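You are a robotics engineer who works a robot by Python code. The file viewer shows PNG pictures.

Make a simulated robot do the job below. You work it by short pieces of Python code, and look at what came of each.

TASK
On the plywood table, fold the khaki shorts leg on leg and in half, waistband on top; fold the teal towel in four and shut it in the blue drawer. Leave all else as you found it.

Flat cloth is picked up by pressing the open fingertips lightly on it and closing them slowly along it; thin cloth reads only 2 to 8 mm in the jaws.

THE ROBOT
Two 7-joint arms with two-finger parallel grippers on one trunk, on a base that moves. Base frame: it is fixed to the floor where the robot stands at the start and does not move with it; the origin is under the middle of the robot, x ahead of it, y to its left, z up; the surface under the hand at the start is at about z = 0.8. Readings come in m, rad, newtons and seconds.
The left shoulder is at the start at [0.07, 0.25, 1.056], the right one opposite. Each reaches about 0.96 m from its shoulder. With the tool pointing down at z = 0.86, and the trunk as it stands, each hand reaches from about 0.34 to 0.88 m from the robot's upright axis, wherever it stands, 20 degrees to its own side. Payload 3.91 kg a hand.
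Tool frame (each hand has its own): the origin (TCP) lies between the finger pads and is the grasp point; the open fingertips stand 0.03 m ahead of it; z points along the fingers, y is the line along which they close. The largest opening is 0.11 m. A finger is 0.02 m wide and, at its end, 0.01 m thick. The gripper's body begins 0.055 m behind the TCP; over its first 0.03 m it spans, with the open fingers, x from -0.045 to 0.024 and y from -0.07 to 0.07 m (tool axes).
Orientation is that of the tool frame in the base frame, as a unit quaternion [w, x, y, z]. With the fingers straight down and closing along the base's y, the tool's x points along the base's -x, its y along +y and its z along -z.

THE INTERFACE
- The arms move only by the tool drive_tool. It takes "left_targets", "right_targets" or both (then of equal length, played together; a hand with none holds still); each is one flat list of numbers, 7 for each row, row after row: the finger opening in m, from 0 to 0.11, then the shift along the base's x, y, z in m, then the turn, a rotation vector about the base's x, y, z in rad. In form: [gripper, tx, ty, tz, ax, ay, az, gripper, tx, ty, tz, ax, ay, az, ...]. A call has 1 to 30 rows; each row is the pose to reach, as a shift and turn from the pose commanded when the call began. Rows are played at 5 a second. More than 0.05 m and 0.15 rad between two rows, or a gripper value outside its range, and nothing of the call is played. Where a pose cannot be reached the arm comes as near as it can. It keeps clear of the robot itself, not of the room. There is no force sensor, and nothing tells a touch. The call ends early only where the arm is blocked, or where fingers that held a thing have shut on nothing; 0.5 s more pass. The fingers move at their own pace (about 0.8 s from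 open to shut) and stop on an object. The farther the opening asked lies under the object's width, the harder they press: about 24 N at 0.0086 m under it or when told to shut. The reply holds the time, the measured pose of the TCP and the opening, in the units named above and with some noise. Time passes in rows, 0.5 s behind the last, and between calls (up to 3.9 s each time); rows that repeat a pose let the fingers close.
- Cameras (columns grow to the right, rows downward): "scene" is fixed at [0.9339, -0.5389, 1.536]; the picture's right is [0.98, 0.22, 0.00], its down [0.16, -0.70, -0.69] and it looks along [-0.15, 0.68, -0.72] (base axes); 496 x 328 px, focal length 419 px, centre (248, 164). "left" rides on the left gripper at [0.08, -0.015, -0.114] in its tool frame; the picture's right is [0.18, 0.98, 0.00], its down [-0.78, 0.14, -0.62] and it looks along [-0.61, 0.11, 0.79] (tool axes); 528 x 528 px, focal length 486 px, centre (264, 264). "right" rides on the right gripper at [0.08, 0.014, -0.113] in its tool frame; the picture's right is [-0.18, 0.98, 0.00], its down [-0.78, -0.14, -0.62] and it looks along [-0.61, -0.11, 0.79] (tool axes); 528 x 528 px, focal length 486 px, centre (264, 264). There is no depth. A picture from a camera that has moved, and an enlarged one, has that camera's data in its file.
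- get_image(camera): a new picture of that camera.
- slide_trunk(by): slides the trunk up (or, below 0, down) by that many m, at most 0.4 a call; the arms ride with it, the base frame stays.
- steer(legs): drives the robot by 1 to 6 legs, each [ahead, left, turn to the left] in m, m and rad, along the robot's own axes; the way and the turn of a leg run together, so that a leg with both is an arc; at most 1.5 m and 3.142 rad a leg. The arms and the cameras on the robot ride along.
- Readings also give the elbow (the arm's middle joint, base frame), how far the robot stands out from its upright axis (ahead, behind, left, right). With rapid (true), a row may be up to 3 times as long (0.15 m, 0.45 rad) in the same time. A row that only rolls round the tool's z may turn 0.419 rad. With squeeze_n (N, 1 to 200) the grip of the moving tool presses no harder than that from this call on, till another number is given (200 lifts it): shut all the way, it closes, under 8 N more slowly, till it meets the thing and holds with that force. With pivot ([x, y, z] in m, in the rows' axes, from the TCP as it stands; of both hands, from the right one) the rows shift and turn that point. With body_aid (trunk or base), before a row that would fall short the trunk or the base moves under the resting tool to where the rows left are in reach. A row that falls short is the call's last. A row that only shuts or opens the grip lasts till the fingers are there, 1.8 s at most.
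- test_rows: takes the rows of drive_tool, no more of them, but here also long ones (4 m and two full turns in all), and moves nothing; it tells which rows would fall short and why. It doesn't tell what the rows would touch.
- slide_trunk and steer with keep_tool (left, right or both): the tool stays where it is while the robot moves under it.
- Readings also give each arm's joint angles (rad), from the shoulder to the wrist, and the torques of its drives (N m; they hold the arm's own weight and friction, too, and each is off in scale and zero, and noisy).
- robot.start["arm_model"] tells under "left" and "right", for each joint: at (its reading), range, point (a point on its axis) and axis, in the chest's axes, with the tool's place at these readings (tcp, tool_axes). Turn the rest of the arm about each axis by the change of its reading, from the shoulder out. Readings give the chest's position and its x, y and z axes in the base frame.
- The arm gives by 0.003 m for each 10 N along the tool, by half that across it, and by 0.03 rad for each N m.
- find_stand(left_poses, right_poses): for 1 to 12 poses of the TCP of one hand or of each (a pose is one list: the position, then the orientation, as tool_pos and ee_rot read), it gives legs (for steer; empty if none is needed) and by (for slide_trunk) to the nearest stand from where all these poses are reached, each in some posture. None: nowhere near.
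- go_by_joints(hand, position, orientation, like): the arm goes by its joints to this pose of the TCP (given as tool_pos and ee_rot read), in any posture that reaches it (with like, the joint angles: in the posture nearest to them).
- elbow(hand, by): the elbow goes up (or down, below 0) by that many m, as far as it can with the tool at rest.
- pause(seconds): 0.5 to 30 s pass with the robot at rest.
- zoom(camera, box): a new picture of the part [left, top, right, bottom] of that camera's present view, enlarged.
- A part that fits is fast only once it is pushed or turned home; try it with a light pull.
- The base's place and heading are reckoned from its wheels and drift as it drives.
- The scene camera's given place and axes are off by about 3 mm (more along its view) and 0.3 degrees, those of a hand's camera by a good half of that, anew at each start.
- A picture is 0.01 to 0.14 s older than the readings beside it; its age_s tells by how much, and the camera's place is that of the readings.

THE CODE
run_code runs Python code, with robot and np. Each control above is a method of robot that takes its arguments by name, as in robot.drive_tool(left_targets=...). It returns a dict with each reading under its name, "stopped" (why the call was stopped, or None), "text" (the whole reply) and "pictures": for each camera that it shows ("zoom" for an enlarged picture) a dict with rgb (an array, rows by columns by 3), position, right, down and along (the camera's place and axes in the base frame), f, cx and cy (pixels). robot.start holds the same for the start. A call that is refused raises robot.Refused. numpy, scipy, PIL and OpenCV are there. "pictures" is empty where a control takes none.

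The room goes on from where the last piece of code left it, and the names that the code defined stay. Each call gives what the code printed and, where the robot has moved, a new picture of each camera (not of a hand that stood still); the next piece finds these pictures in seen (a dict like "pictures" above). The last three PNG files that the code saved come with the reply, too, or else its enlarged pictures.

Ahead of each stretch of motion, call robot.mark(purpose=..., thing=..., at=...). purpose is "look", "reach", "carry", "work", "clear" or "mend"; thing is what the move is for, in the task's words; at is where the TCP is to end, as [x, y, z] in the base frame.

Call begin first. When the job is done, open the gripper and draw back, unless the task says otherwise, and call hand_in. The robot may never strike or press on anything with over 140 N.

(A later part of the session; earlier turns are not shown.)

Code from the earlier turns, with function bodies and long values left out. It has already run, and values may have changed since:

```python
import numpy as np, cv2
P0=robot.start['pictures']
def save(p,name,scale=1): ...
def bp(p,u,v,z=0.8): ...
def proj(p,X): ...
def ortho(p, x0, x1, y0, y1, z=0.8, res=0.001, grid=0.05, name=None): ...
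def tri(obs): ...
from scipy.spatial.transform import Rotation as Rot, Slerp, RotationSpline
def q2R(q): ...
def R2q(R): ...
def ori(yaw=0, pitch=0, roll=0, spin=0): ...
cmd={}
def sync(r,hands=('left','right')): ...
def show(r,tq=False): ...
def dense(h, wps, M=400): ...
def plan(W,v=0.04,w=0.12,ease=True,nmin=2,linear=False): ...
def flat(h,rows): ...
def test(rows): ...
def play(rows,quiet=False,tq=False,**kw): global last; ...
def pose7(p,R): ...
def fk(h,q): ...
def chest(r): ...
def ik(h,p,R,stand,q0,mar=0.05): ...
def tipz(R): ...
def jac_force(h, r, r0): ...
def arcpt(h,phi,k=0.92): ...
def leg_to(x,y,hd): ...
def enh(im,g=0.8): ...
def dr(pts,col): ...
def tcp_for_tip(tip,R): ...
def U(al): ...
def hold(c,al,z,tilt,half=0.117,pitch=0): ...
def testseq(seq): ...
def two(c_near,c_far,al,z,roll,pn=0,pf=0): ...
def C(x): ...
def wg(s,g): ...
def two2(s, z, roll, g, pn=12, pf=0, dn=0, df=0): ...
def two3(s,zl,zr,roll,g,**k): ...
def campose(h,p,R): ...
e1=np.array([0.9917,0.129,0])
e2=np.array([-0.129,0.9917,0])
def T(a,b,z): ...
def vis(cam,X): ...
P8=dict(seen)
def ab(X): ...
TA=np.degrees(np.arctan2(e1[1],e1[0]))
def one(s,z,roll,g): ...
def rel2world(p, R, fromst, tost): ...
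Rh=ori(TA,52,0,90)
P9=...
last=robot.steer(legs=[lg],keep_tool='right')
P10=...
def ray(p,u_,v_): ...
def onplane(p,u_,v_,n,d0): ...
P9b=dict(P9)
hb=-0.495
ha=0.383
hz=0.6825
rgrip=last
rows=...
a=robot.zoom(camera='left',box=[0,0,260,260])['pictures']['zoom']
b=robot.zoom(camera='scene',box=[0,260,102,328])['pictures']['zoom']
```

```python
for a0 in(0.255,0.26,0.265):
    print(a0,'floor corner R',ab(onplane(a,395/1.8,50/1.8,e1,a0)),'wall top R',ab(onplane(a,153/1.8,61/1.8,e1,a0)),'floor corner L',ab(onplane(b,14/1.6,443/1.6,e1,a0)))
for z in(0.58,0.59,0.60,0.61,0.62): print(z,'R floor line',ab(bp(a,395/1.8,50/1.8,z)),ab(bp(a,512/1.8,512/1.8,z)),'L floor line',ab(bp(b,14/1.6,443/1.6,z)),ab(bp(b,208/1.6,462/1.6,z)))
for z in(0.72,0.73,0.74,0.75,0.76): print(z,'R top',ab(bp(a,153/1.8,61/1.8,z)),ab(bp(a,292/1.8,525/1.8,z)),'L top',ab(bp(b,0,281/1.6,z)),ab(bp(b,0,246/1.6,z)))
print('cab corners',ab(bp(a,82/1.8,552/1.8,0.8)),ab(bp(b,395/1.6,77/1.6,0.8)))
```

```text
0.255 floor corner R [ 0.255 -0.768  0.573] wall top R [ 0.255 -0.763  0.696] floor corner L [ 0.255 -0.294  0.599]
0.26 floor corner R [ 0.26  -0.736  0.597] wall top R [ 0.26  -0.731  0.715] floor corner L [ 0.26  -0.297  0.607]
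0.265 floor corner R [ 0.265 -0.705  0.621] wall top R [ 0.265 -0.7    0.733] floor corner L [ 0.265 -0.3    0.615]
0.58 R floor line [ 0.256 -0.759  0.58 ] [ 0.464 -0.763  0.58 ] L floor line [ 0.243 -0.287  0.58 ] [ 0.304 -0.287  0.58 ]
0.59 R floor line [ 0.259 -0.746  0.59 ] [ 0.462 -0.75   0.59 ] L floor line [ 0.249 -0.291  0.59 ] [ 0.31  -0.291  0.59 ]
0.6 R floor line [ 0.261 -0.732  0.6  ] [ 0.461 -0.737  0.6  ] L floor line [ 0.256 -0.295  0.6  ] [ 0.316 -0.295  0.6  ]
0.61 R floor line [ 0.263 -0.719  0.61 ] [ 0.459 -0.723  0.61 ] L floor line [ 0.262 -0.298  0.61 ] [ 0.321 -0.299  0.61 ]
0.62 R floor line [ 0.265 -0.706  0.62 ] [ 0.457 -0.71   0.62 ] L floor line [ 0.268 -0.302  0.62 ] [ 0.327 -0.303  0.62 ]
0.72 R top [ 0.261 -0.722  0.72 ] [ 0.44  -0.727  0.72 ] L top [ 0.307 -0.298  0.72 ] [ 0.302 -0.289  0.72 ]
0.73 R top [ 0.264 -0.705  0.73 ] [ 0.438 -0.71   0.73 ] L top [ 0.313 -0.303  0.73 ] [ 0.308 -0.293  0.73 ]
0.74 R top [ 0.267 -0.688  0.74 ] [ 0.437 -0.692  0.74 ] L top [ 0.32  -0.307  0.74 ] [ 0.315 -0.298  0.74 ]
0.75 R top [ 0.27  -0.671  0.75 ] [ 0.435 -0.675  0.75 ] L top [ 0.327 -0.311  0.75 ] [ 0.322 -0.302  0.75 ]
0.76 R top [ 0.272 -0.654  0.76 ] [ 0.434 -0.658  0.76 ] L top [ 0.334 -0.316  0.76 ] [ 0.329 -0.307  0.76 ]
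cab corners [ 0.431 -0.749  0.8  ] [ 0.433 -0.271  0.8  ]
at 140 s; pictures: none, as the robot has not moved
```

```python
rows={'right':[(T(ha-d,hb,hz),Rh,0) for d in(0.20,0.215,0.23,0.243,0.255,0.266,0.276,0.283)]}
r=test(rows)
if 'every row' in r['text']:
    play(rows,tq=True)
    pl_=robot.get_image(camera='left')['pictures']['left']; save(pl_,'z1.png',1.5)
```

```text
8 rows: every row is in reach
t 141.5 stopped: None base [-0.0496, 0.0041, -0.556] chest z 1.0591
  left [0.4299, -0.0457, 1.04] err mm [-1.  -0.6  0.2] rot [0. 0. 0.] gap 0.014 elbow [0.455, 0.4261, 1.0971]
     q [1.822, 1.267, -1.429, 2.267, -1.075, 1.168, -1.873] tq [12.21, -4.39, 6.22, -3.04, -0.16, -0.76, -0.05]
  right [0.1629, -0.4767, 0.6824] err mm [-0.1  1.3 -0.1] rot [0.008 0.003 0.005] gap 0.0118 elbow [-0.3112, -0.584, 0.956]
     q [0.024, 1.344, -0.757, 2.206, -2.709, 0.3, -1.0] tq [9.38, 20.73, 7.0, 3.65, -0.53, -0.12, -0.27]
at 142 s; pictures: scene, right, z1.png
```

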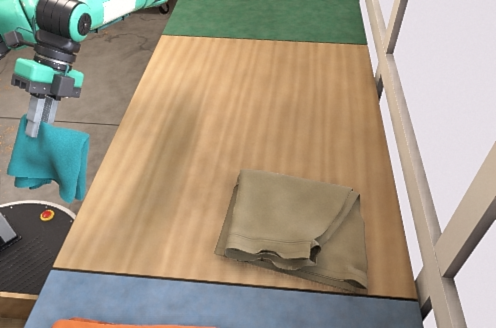

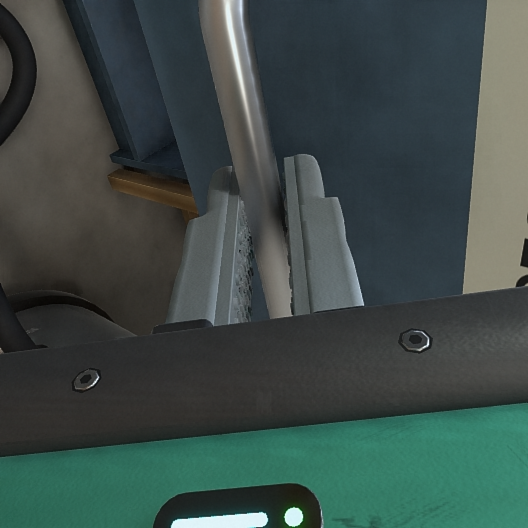

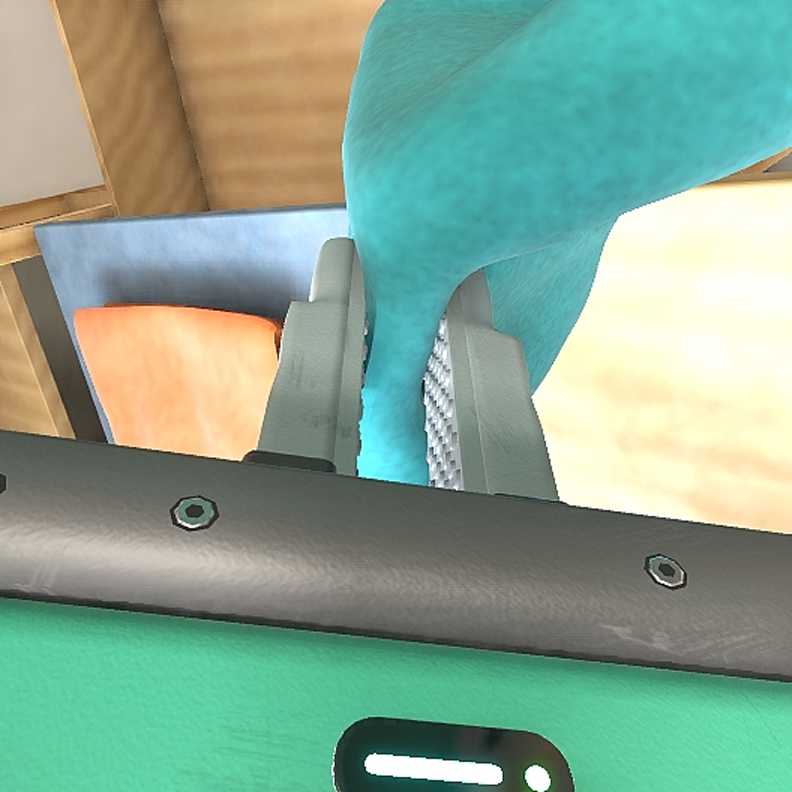

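```python
b=robot.zoom(camera='scene',box=[0,95,130,215])['pictures']['zoom']; save(enh(b['rgb'],0.7),'z2.png',2.2)
def inD(b_,z,roll,g=0,a_=0.305,yaw=0): R=ori(TA+yaw,0,roll); return (tcp_for_tip(T(a_,b_,z),R),R,g)
wps=[inD(-0.33,0.985,-38,a_=0.33,yaw=-10),inD(-0.54,0.90,-38,a_=0.30),inD(-0.60,0.78,-38,a_=0.30)]
rows=plan({'left':wps},v=0.035); r=test(rows)
wp2=[inD(-0.605,0.74,-38),inD(-0.57,0.695,-40),inD(-0.525,0.655,-43),inD(-0.49,0.632,-45)]
r=robot.test_rows(left_targets=flat('left',wps+wp2)); print(r['text'])
st=(*last['robot x, y, heading'],1.059); q=np.array(last['left_joint angles'])
for p,R,g in wps+wp2:
    q,ep,er=ik('left',p,R,st,q); _,_,pts,_=fk('left',q); Wd=Rot.from_euler('z',st[2]).apply(pts)+[st[0],st[1],st[3]]
    print('  L',round(ep,3),q.round(2),'elbow',ab(Wd[3]),'wrist',ab(Wd[5]))
```

```text
19 rows: every row is in reach
every row is in reach
  L 0.0 [ 1.78  0.61 -1.53  2.1  -1.64  1.03 -1.05] elbow [0.551 0.116 1.134] wrist [ 0.354 -0.197  1.158]
  L 0.0 [ 1.66  0.08 -1.64  1.53 -1.88  0.96 -0.88] elbow [ 0.478 -0.08   1.094] wrist [ 0.3   -0.405  1.073]
  L 0.0 [ 1.48 -0.07 -1.74  1.24 -1.97  0.81 -0.96] elbow [ 0.436 -0.126  1.021] wrist [ 0.3   -0.465  0.953]
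  L 0.0 [ 1.42 -0.09 -1.77  1.17 -2.    0.75 -0.98] elbow [ 0.427 -0.13   0.997] wrist [ 0.305 -0.47   0.913]
  L 0.0 [ 1.34 -0.01 -1.8   1.29 -2.19  0.71 -0.84] elbow [ 0.447 -0.102  0.966] wrist [ 0.305 -0.429  0.864]
  L 0.0 [ 1.23  0.1  -1.79  1.43 -2.44  0.69 -0.71] elbow [ 0.466 -0.059  0.925] wrist [ 0.305 -0.375  0.816]
  L 0.0 [ 1.16  0.19 -1.77  1.53 -2.61  0.69 -0.65] elbow [ 0.476 -0.024  0.897] wrist [ 0.305 -0.335  0.788]
at 142 s; pictures: scene, z2.png
```

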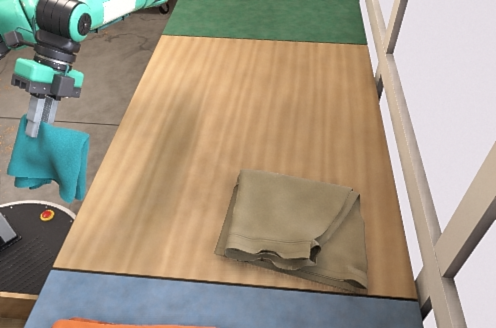

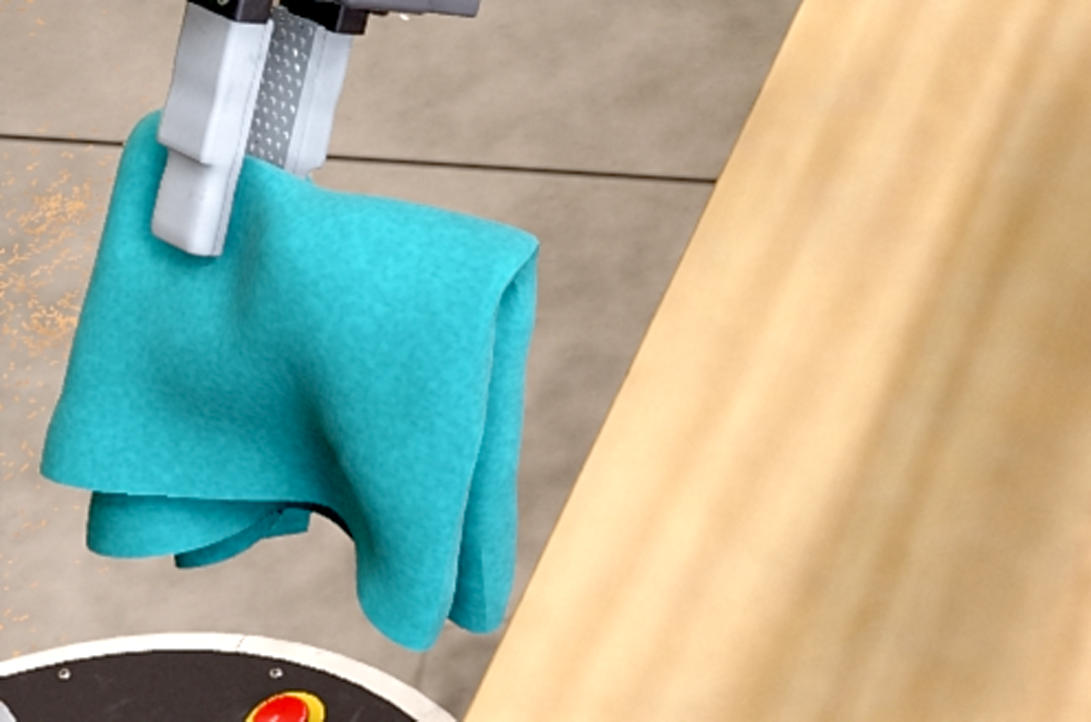

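```python
def inD(b_,z,roll,g=0,a_=0.305,yaw=0,pit=0):
    R=Rot.from_euler('z',yaw,degrees=True)*Rot.from_rotvec(-np.radians(pit)*e2)*ori(TA,0,roll); return (tcp_for_tip(T(a_,b_,z),R),R,g)
wps=[inD(-0.33,0.985,-35,a_=0.33,yaw=-10),inD(-0.55,0.91,-30,a_=0.29,pit=3),inD(-0.615,0.79,-28,a_=0.285,pit=6)]
rows=plan({'left':wps},v=0.035); r=test(rows)
if 'every row' in r['text']:
    robot.mark(purpose='carry',thing='teal towel (into the blue drawer)',at=[float(x) for x in T(0.335,-0.47,0.655)])
    play(rows,tq=True); print(ab(np.array(last['left_elbow'])))
```

```text
19 rows: every row is in reach
t 146.0 stopped: None base [-0.0496, 0.0041, -0.556] chest z 1.0591
  left [0.3557, -0.5617, 0.8159] err mm [-1.7 -2.2 -0.4] rot [-0.004 -0.005 -0.005] gap 0.014 elbow [0.412, -0.12, 1.0622]
     q [1.59, -0.229, -1.82, 1.1, -1.792, 0.96, -1.026] tq [26.18, 0.05, 7.32, -1.56, -0.3, -0.25, 0.12]
  right [0.1626, -0.4768, 0.6825] err mm [-0.4  1.2  0. ] rot [0.007 0.005 0.003] gap 0.0118 elbow [-0.3119, -0.5842, 0.956]
     q [0.019, 1.342, -0.75, 2.213, -2.717, 0.311, -0.995] tq [10.18, 20.59, 6.7, 2.81, -0.35, -0.2, -0.32]
[ 0.393 -0.172  1.062]
at 146 s; pictures: scene, left
```

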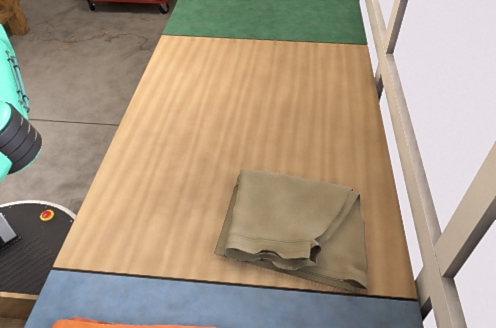

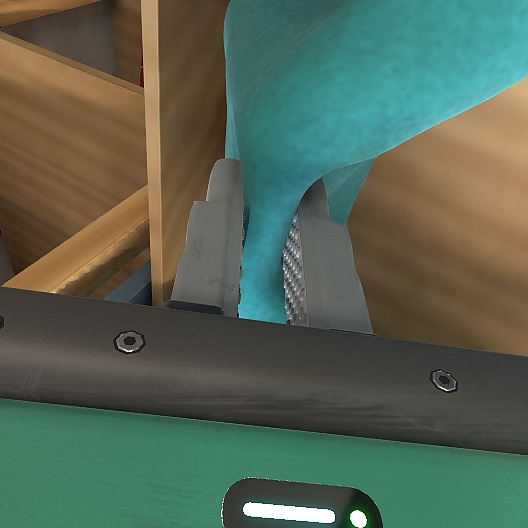

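```python
P11=seen['left']
n=np.cross(ray(a,153/1.8,61/1.8),ray(a,292/1.8,525/1.8)); d0=n@np.array(a['position'])
print('wall top',[ab(onplane(P11,*uv,n,d0)).tolist() for uv in((158,0),(163,300))])
def follow(h,q,wps_,st,steps=6):
    out=[]; p0,r0=cmd[h]
    for p,R,g in wps_:
        sl=Slerp([0,1],Rot.concatenate([r0,R]))
        for k in range(1,steps+1):
            q,ep,er=ik(h,p0+(p-p0)*k/steps,sl(k/steps),st,q,mar=0.0)
        p0,r0=p,R; _,_,pts,ax=fk(h,q); Wd=Rot.from_euler('z',st[2]).apply(pts)+[st[0],st[1],st[3]]
        seg=np.array([ab(Wd[3]+(Wd[5]-Wd[3])*t) for t in np.linspace(0,1,30)])
        dist=np.hypot(np.maximum(0.433-seg[:,0],0),np.maximum(seg[:,2]-0.8,0)).min()
        print(round(ep,3),q.round(2),'elbow',ab(Wd[3]),'wrist',ab(Wd[5]),'forearm axis to table',dist.round(3))
wp2=[inD(-0.615,0.75,-29,a_=0.29,pit=7),inD(-0.585,0.71,-33,a_=0.305,pit=9),inD(-0.54,0.665,-38,a_=0.322,pit=9),inD(-0.495,0.634,-42,a_=0.335,pit=7)]
st=(*last['robot x, y, heading'],1.059)
follow('left',np.array(last['left_joint angles']),wp2,st)
```

```text
wall top [[0.258, -0.706, 0.729], [0.449, -0.705, 0.733]]
0.0 [ 1.52 -0.24 -1.86  1.04 -1.83  0.9  -1.04] elbow [ 0.384 -0.17   1.036] wrist [ 0.267 -0.508  0.941] forearm axis to table 0.214
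0.0 [ 1.49 -0.15 -1.94  1.2  -2.03  0.8  -0.86] elbow [ 0.413 -0.146  1.022] wrist [ 0.276 -0.465  0.892] forearm axis to table 0.175
0.0 [ 1.42 -0.01 -1.98  1.36 -2.33  0.73 -0.66] elbow [ 0.45  -0.106  0.992] wrist [ 0.295 -0.405  0.836] forearm axis to table 0.124
0.0 [ 1.33  0.13 -1.97  1.49 -2.57  0.68 -0.54] elbow [ 0.479 -0.058  0.958] wrist [ 0.315 -0.348  0.796] forearm axis to table 0.08
at 146 s; pictures: none, as the robot has not moved
```

```python
wp2=[inD(-0.615,0.76,-29,a_=0.29,pit=7),inD(-0.585,0.722,-33,a_=0.305,pit=9),inD(-0.538,0.678,-38,a_=0.322,pit=9),inD(-0.487,0.647,-43,a_=0.337,pit=6)]
rows=plan({'left':wp2},v=0.02); r=test(rows)
if 'every row' in r['text']:
    play(rows,tq=True); print(ab(np.array(last['left_elbow'])))
    save(robot.get_image(camera='left')['pictures']['left'],'z1.png',1.8)
```

```text
13 rows: every row is in reach
t 150.5 stopped: None base [-0.0496, 0.0041, -0.556] chest z 1.0586
  left [0.3903, -0.4207, 0.6686] err mm [-1.8 -1.2 -0.2] rot [ 0.003 -0.004 -0.002] gap 0.0137 elbow [0.4961, 0.011, 0.9701]
     q [1.365, 0.161, -1.984, 1.571, -2.601, 0.691, -0.473] tq [23.96, -1.29, 7.95, 1.19, -0.77, -0.42, 0.2]
  right [0.1623, -0.4768, 0.6826] err mm [-0.7  1.2  0.1] rot [0.008 0.003 0.005] gap 0.0118 elbow [-0.312, -0.5842, 0.957]
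     q [0.023, 1.347, -0.756, 2.211, -2.71, 0.302, -0.998] tq [10.2, 20.78, 7.31, 2.5, -0.48, 0.14, -0.22]
[ 0.493 -0.053  0.97 ]
at 151 s; pictures: scene, left, z1.png
```

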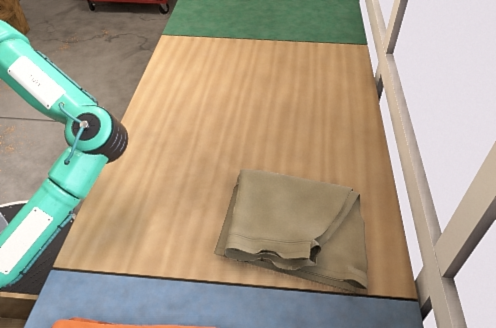

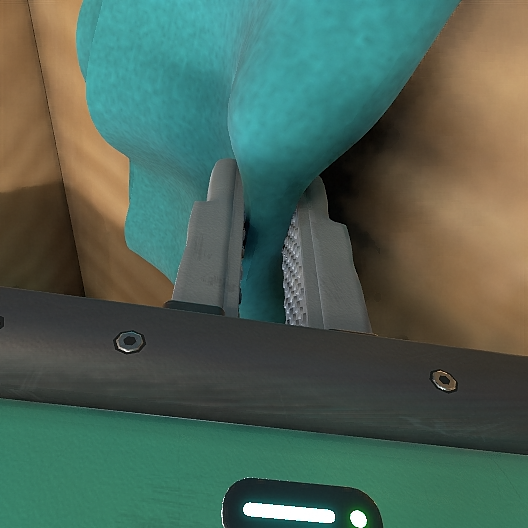

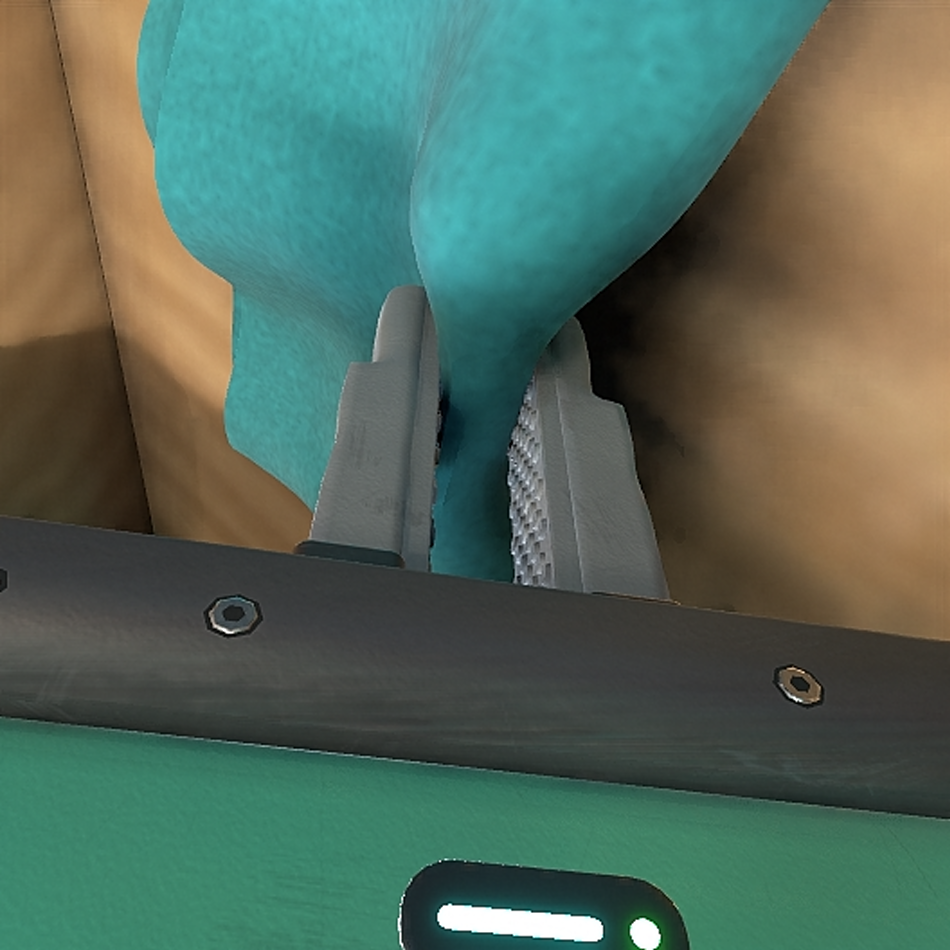

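```python
robot.mark(purpose='clear',thing='teal towel',at=[float(x) for x in T(0.27,-0.50,0.88)])
rr=[inD(-0.487,0.647,-43,0.025,a_=0.337,pit=6),inD(-0.486,0.648,-42,0.038,a_=0.337,pit=6),inD(-0.478,0.648,-39,0.04,a_=0.337,pit=5),inD(-0.461,0.649,-33,0.04,a_=0.336,pit=4),inD(-0.446,0.656,-27,0.04,a_=0.335,pit=3),
    inD(-0.436,0.675,-21,0.04,a_=0.333,pit=2),inD(-0.436,0.705,-16,0.045,a_=0.326,pit=1),inD(-0.448,0.742,-11,0.06,a_=0.312),inD(-0.466,0.78,-7,0.08,a_=0.295),inD(-0.486,0.815,-3,0.10,a_=0.278),inD(-0.503,0.84,0,0.11,a_=0.264),inD(-0.51,0.85,0,0.11,a_=0.26)]
rows={'left':rr}; r=test(rows)
if 'every row' in r['text']:
    play(rows)
    P12=robot.get_image(camera='left')['pictures']['left']; save(P12,'z1.png',1.8)
    ortho(P12,0.2,0.6,-0.7,-0.25,z=0.635,res=0.0005,grid=0.05,name='o1.png')
```

```text
12 rows: every row is in reach
t 153.7 stopped: None base [-0.0496, 0.0041, -0.556] chest z 1.0586
  left [0.3223, -0.4741, 0.8798] err mm [-1.3 -1.9 -0.2] rot [ 0.002  0.002 -0.001] gap 0.1096 elbow [0.407, -0.1147, 1.131]
  right [0.1623, -0.4767, 0.6826] err mm [-0.7  1.3  0.1] rot [0.007 0.005 0.003] gap 0.0118 elbow [-0.312, -0.5842, 0.956]
at 154 s; pictures: scene, left, z1.png, o1.png
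```

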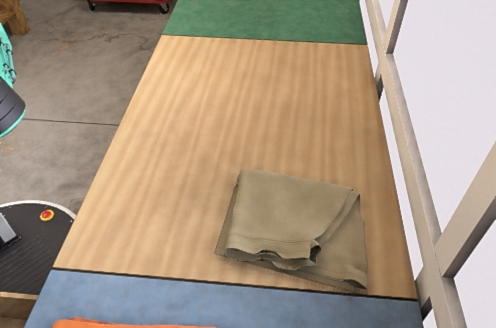

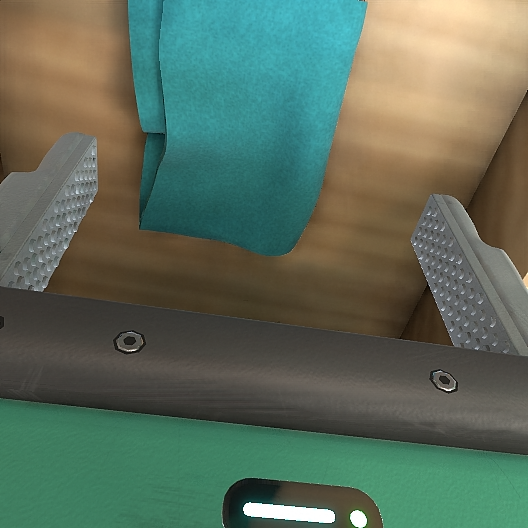

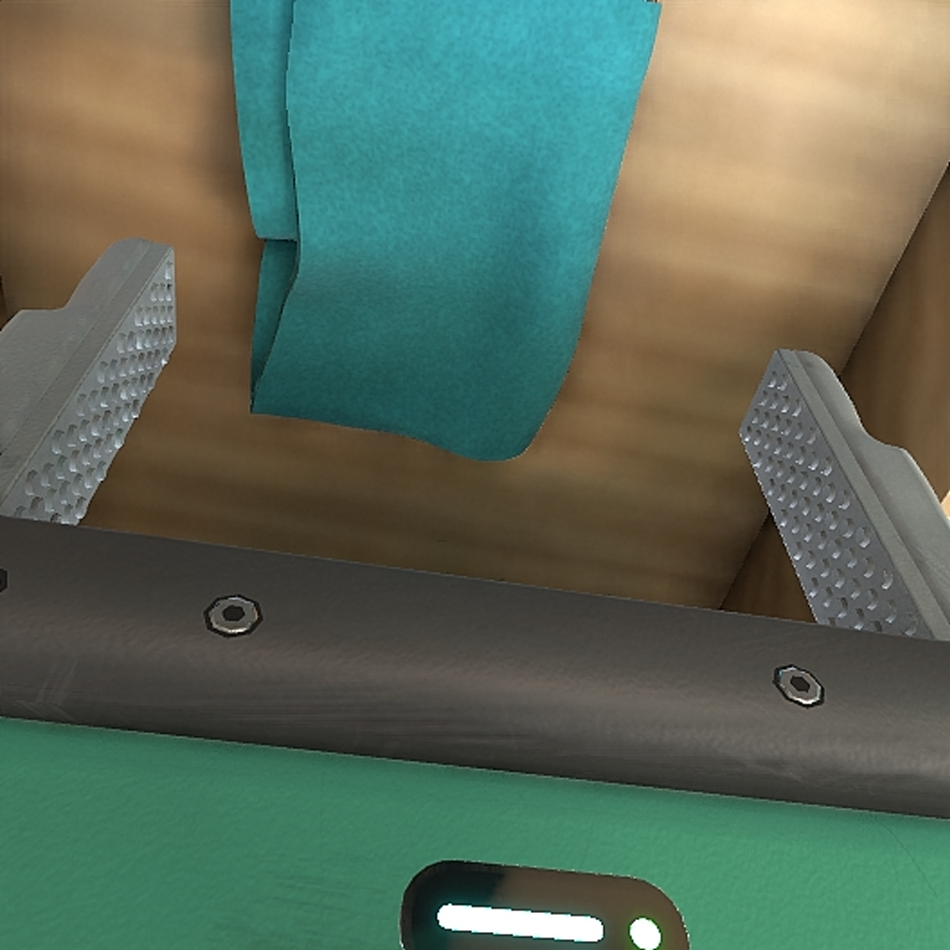

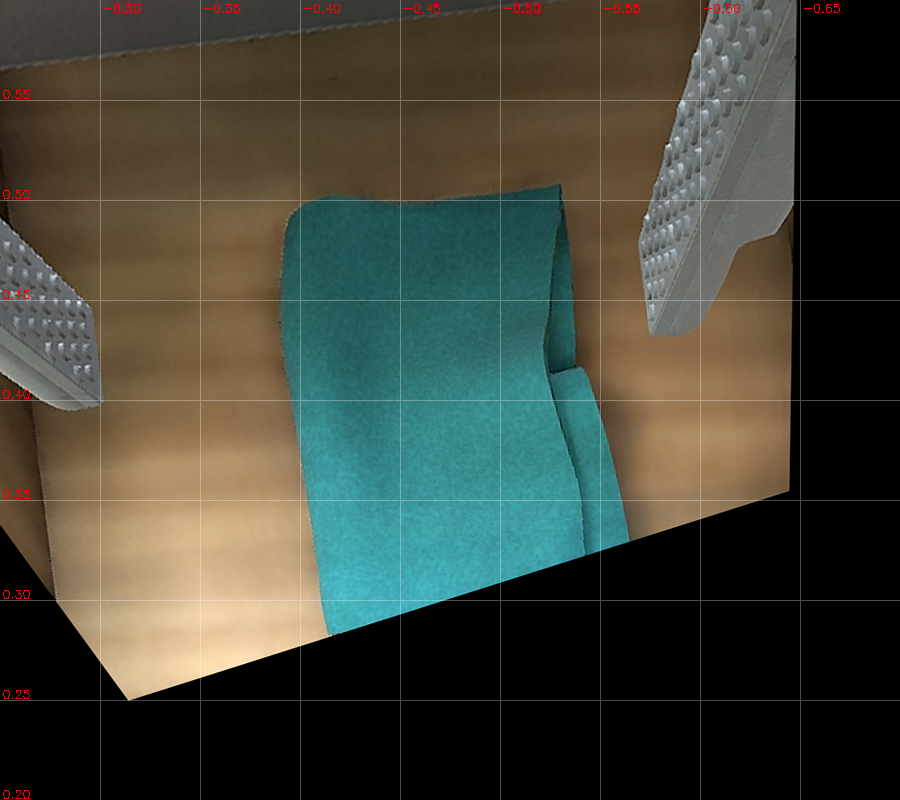

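```python
z_=robot.zoom(camera='left',box=[100,0,340,240])['pictures']['zoom']; save(enh(z_['rgb'],0.7),'z1.png',1.9)
z_=robot.zoom(camera='left',box=[110,90,200,180])['pictures']['zoom']; save(enh(z_['rgb'],0.7),'z2.png',1.5)
z_=robot.zoom(camera='left',box=[310,0,400,90])['pictures']['zoom']; save(enh(z_['rgb'],0.7),'z3.png',1.0)
```

```text
at 154 s; pictures: z1.png, z2.png, z3.png
```

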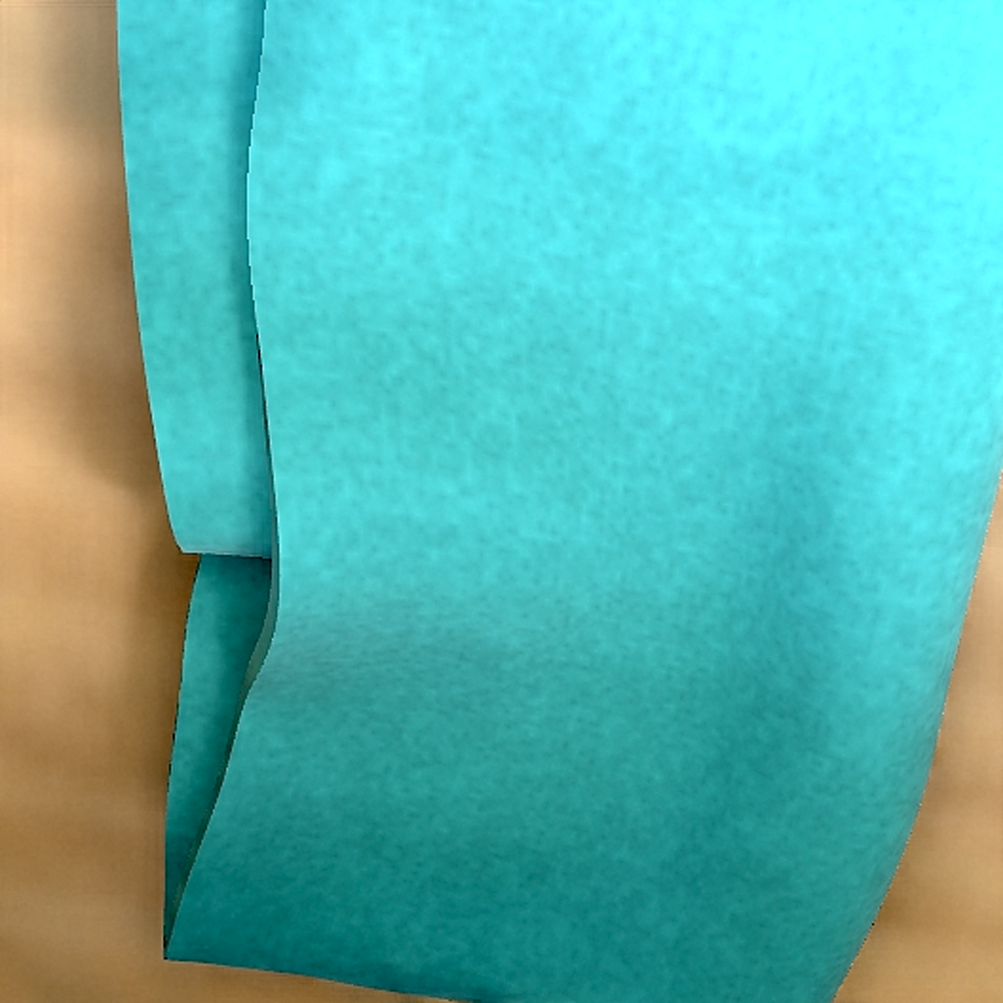

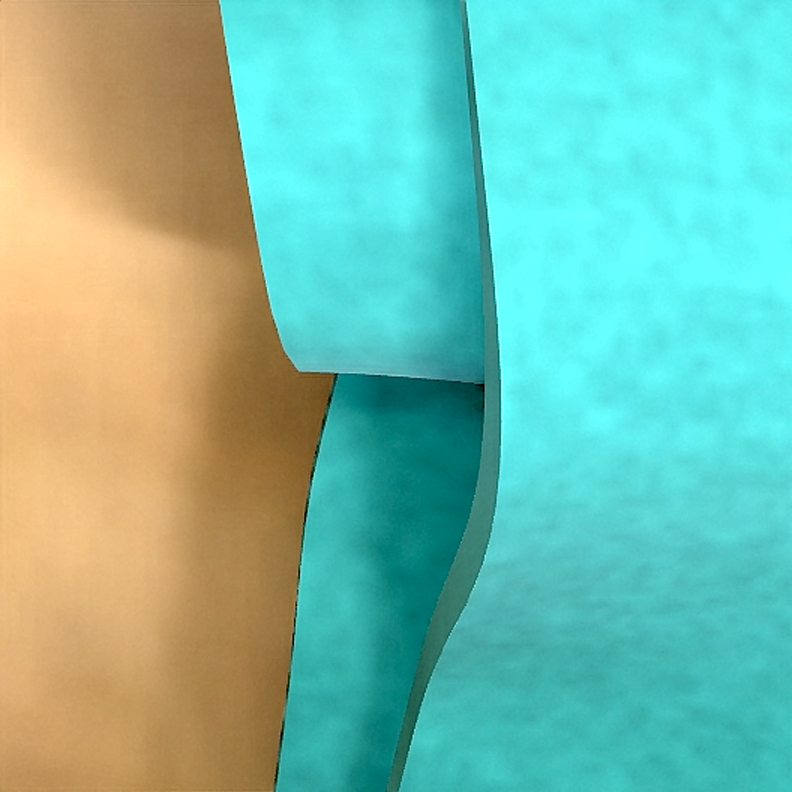

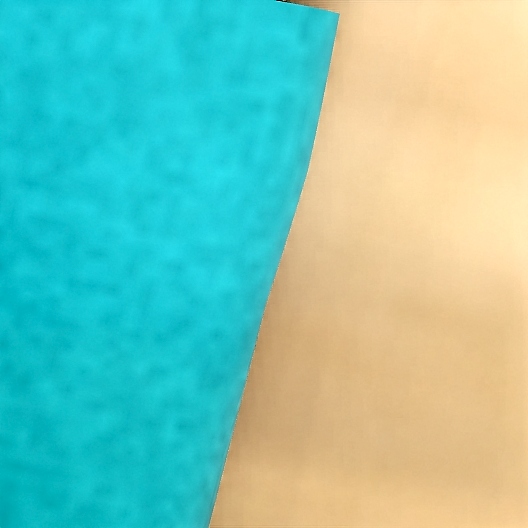

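```python
def inE(a_,b_,z,lean,g,tilt=0):
    # jaws along the drawer's pull direction; lean>0: fingers lean toward the drawer's right wall; tilt>0: toward the cabinet
    R=Rot.from_rotvec(-np.radians(tilt)*e2)*ori(TA+90,-lean); return (tcp_for_tip(T(a_,b_,z),R),R,g)
s=inE(0.285,-0.60,0.83,14,0.11)
rows=plan({'left':[s]},v=0.04,w=0.14); r=test(rows)
if 'every row' in r['text']:
    robot.mark(purpose='mend',thing='teal towel (pleat in its free edge)',at=[float(x) for x in s[0]])
    play(rows,tq=True); rfree=last
    P13=robot.get_image(camera='left')['pictures']['left']; save(enh(P13['rgb'],0.8),'z1.png',2)
    ortho(P13,0.2,0.6,-0.7,-0.25,z=0.635,res=0.0005,grid=0.05,name='o1.png')
```

```text
13 rows: every row is in reach
t 156.7 stopped: None base [-0.0496, 0.0041, -0.556] chest z 1.0586
  left [0.3581, -0.5524, 0.8588] err mm [-1.  -1.3 -0.3] rot [ 0.003  0.001 -0.003] gap 0.1096 elbow [0.379, -0.1409, 1.117]
     q [1.745, -0.325, -1.937, 0.89, -1.237, 1.122, 0.278] tq [25.4, 1.52, 5.26, -4.23, -0.35, -0.24, 0.05]
  right [0.1622, -0.4768, 0.6827] err mm [-0.8  1.2  0.2] rot [0.007 0.005 0.003] gap 0.0118 elbow [-0.312, -0.5842, 0.956]
     q [0.019, 1.346, -0.75, 2.215, -2.716, 0.309, -0.993] tq [10.41, 20.58, 6.94, 3.06, -0.44, -0.21, -0.24]
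at 157 s; pictures: scene, left, z1.png, o1.png
```

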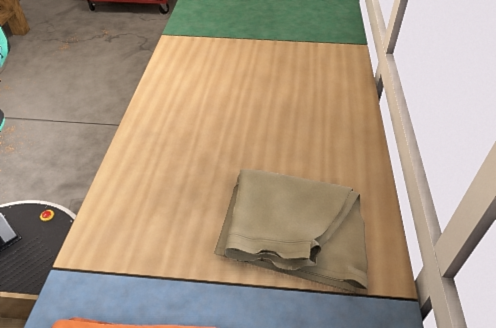

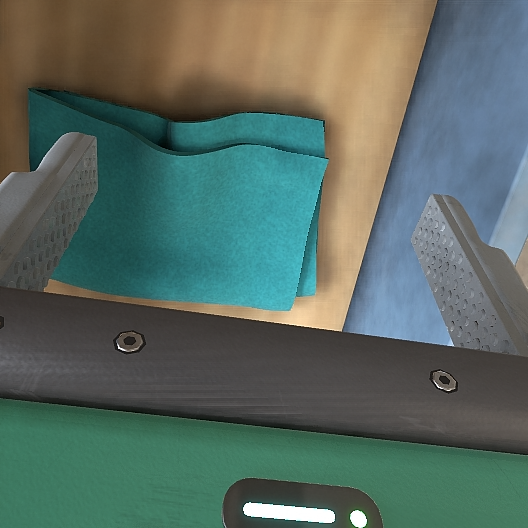

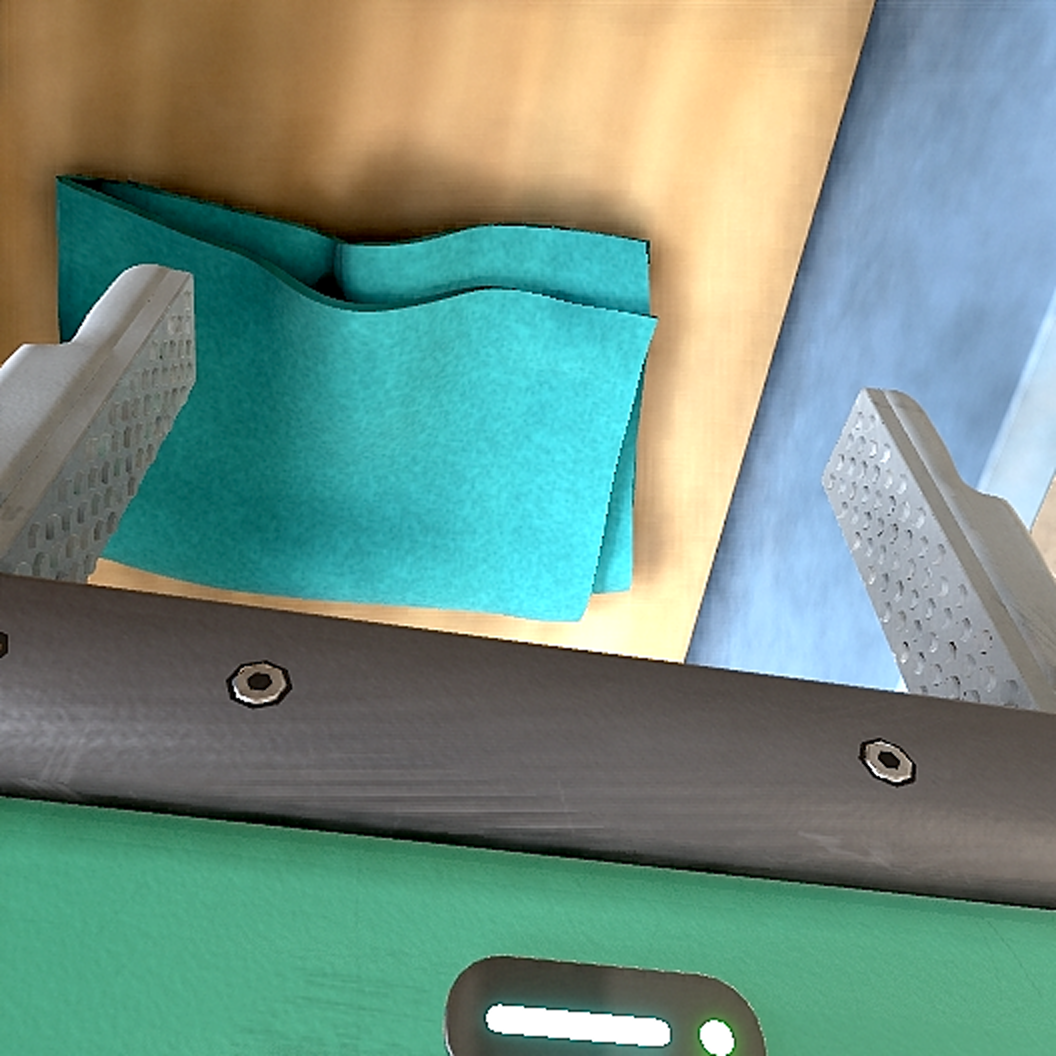

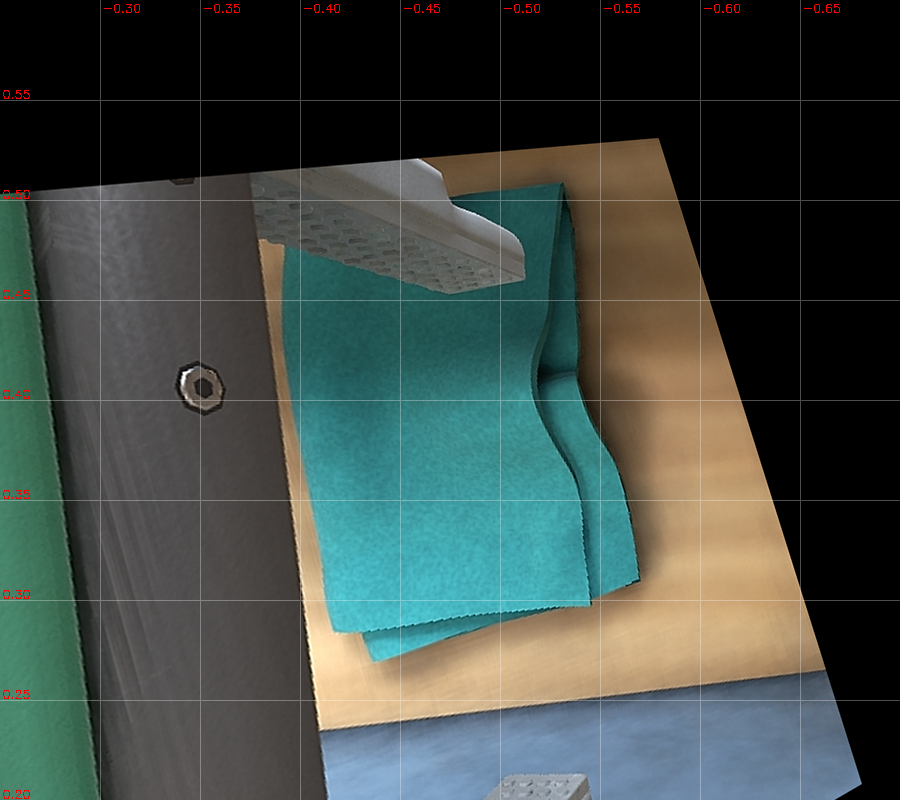

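```python
z_=robot.zoom(camera='left',box=[130,70,360,300])['pictures']['zoom']; save(enh(z_['rgb'],0.6),'z1.png',2)
z_=robot.zoom(camera='left',box=[260,85,350,175])['pictures']['zoom']; save(enh(z_['rgb'],0.6),'z2.png',1.5)
z_=robot.zoom(camera='left',box=[15,60,195,180])['pictures']['zoom']; save(enh(z_['rgb'],0.6),'z3.png',2)
for nm,o in dict(farcorner=[(P12,140,229),(P13,29,89)],pleat=[(P12,144,132),(P13,171,122)],nearfold=[(P12,367,2),(P13,291,310)]).items():
    X,e=tri(o); print(nm,ab(X),np.round(e,4))
print('floor at front',ab(onplane(P13,436,0,e1,0.173)),ab(onplane(P13,343,330,e1,0.173)),[ab(bp(P13,343,330,z)).tolist() for z in(0.61,0.62,0.63)])
```

```text
farcorner [ 0.437 -0.591  0.632] [0.0006 0.0006]
pleat [ 0.339 -0.588  0.646] [0.0004 0.0004]
nearfold [ 0.227 -0.447  0.631] [0.0013 0.0013]
floor at front [ 0.173 -0.693  0.619] [ 0.173 -0.428  0.618] [[0.17, -0.423, 0.61], [0.174, -0.429, 0.62], [0.177, -0.435, 0.63]]
at 157 s; pictures: z1.png, z2.png, z3.png
```

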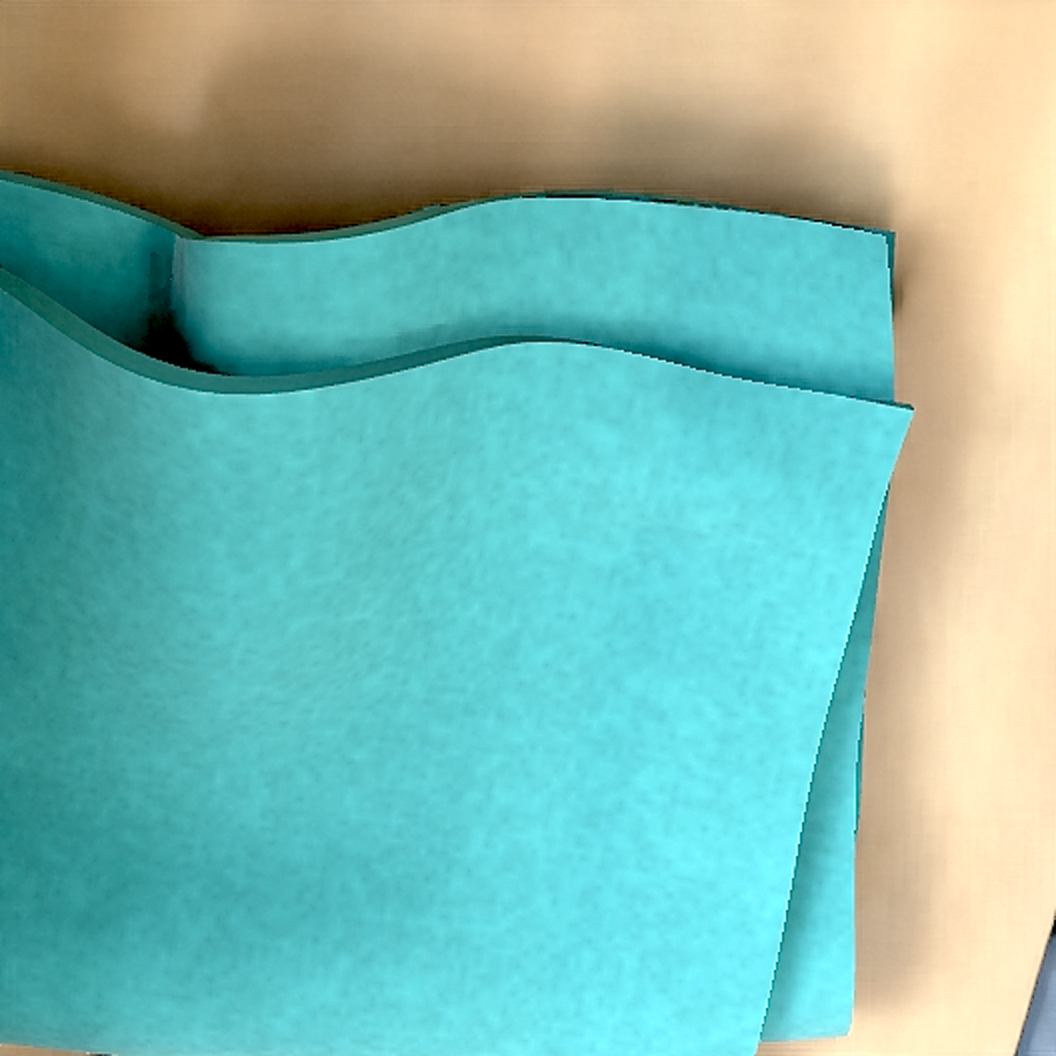

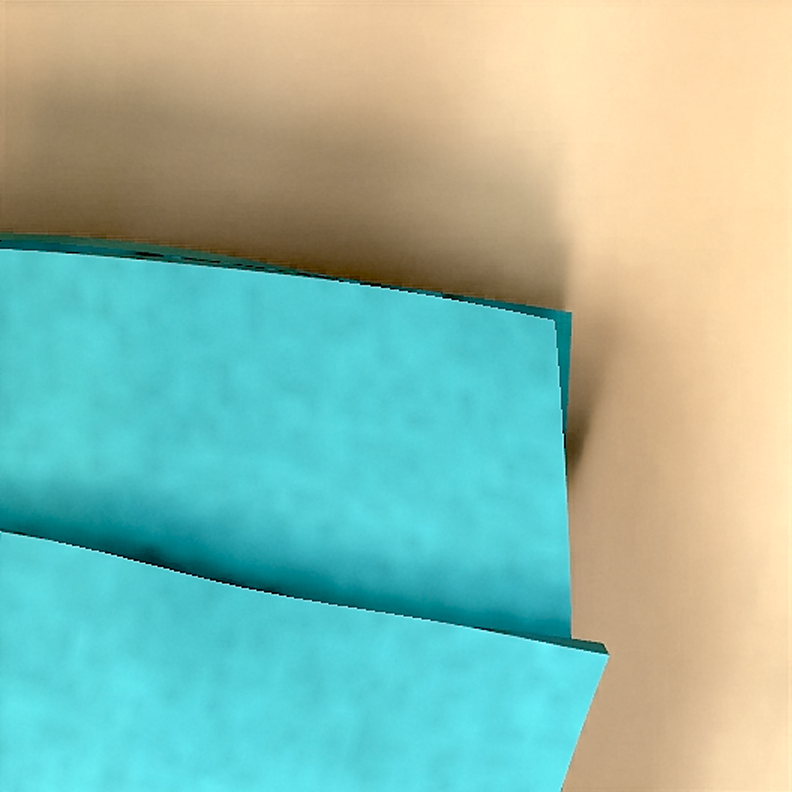

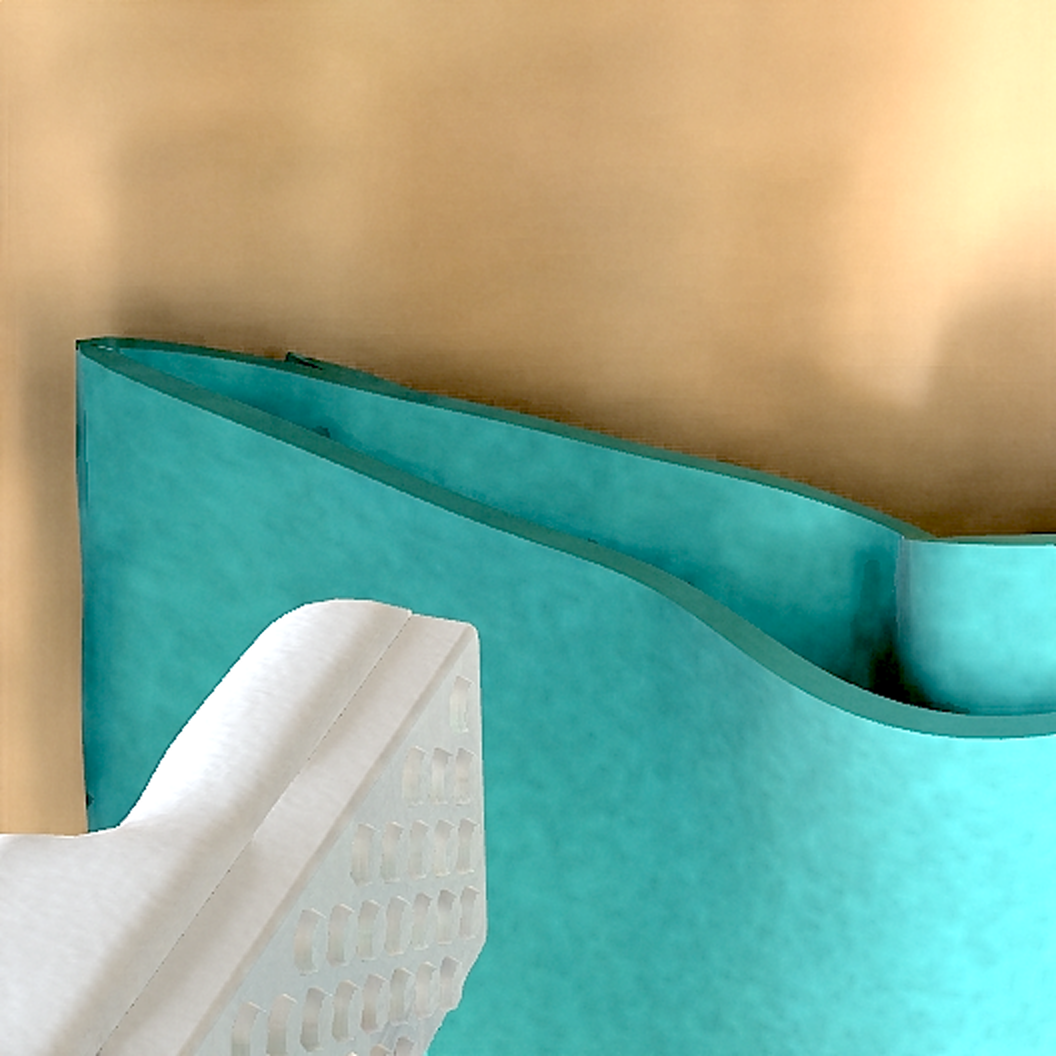

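```python
rr=plan({'right':[(T(ha-0.012,hb,hz),Rh,0)]},v=0.026)['right']
rr=[(T(ha-0.283+0.003,hb,hz),Rh,0)]+rr+[(T(ha-0.005,hb,hz),Rh,0),(T(ha+0.002,hb,hz),Rh,0)]
ll=plan({'left':[(T(0.29,-0.50,0.95),ori(TA+78,-8),0.11),(T(0.30,-0.18,1.02),ori(TA+35,0),0.11)]},v=0.04,nmin=len(rr))['left']
print(len(rr),len(ll))
rows={'right':rr,'left':ll}; r=test(rows)
if 'every row' in r['text'] and len(rr)==len(ll):
    robot.mark(purpose='work',thing='blue drawer (push shut)',at=[float(x) for x in T(ha,hb,hz)])
    play(rows,tq=True); print('now',ab(np.array(last['right_tool_pos'])),'at grip',ab(np.array(rgrip['right_tool_pos'])), jac_force('right',last,rgrip))
```

```text
15 15
15 rows: every row is in reach
t 160.2 stopped: None base [-0.0498, 0.004, -0.558] chest z 1.0586
  left [0.3187, -0.1405, 1.0203] err mm [-2.  -0.7  0.3] rot [ 0.003 -0.001  0.001] gap 0.1096 elbow [0.4971, 0.1828, 1.245]
     q [2.136, 0.55, -1.689, 2.185, -1.073, 1.456, -0.265] tq [17.33, -2.1, 5.79, -4.84, -0.12, -0.04, 0.07]
  right [0.4406, -0.4417, 0.6818] err mm [-5.1 -0.5 -0.7] rot [0.011 0.005 0.002] gap 0.0118 elbow [-0.0701, -0.5449, 0.7971]
     q [0.621, 0.639, -0.946, 1.724, -2.44, 0.723, -1.361] tq [24.4, 6.75, 10.15, 5.38, -0.96, -1.54, -0.26]
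now [ 0.38  -0.495  0.682] at grip [ 0.382 -0.496  0.682] [ 8.   1.3 -3.6]
at 160 s; pictures: scene, right, left
```

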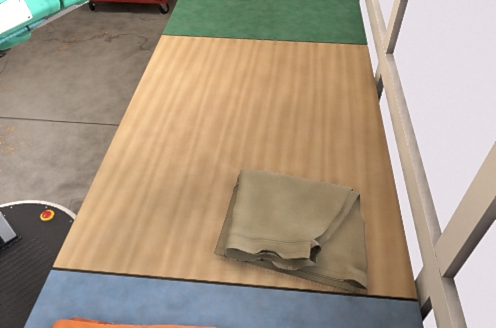

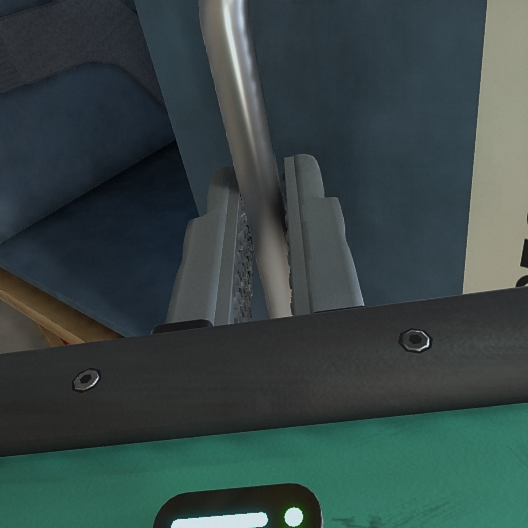

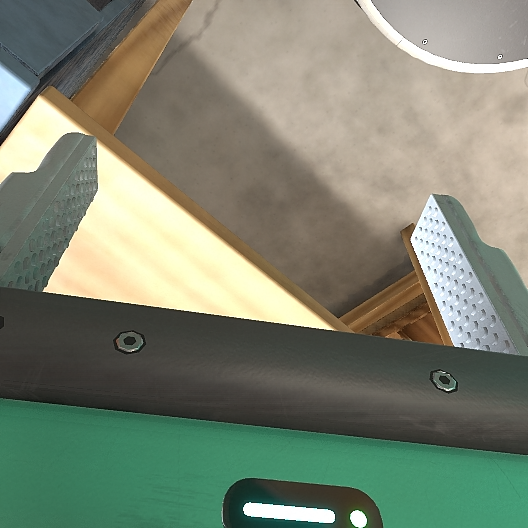

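```python
robot.mark(purpose='clear',thing='blue drawer (handle)',at=[float(x) for x in T(0.305,-0.49,0.745)])
rr=[(T(ha,hb,hz),Rh,0.022),(T(ha-0.001,hb,hz),Rh,0.034),(T(ha-0.005,hb,hz+0.003),Rh,0.034),(T(ha-0.022,hb,hz+0.017),Rh,0.036),(T(ha-0.047,hb+0.002,hz+0.037),Rh,0.05),(T(0.315,-0.491,0.737),Rh,0.08),(T(0.305,-0.49,0.745),Rh,0.11)]
rows={'right':rr}; r=test(rows)
play(rows)
P14=robot.get_image(camera='right')['pictures']['right']
save(np.hstack([enh(P10['rgb']),enh(P14['rgb'])]),'z1.png',1.4)
zz=robot.zoom(camera='scene',box=[190,140,400,310])['pictures']['zoom']; save(zz,'z2.png',2.2)
Sx=robot.get_image(camera='scene')['pictures']['scene']
save(np.vstack([P0['scene']['rgb'][260:],Sx['rgb'][260:]]),'z3.png',2.6)
```

```text
7 rows: every row is in reach
t 161.9 stopped: None base [-0.0496, 0.0041, -0.556] chest z 1.0586
  left [0.3196, -0.141, 1.0199] err mm [-1.1 -1.2 -0.1] rot [ 0.003 -0.001  0.005] gap 0.1096 elbow [0.498, 0.1831, 1.245]
  right [0.3643, -0.4469, 0.7452] err mm [-1.4 -0.3  0.2] rot [ 0.003  0.004 -0.   ] gap 0.11 elbow [-0.1371, -0.576, 0.8311]
at 162 s; pictures: scene, right, z1.png, z2.png, z3.png
```

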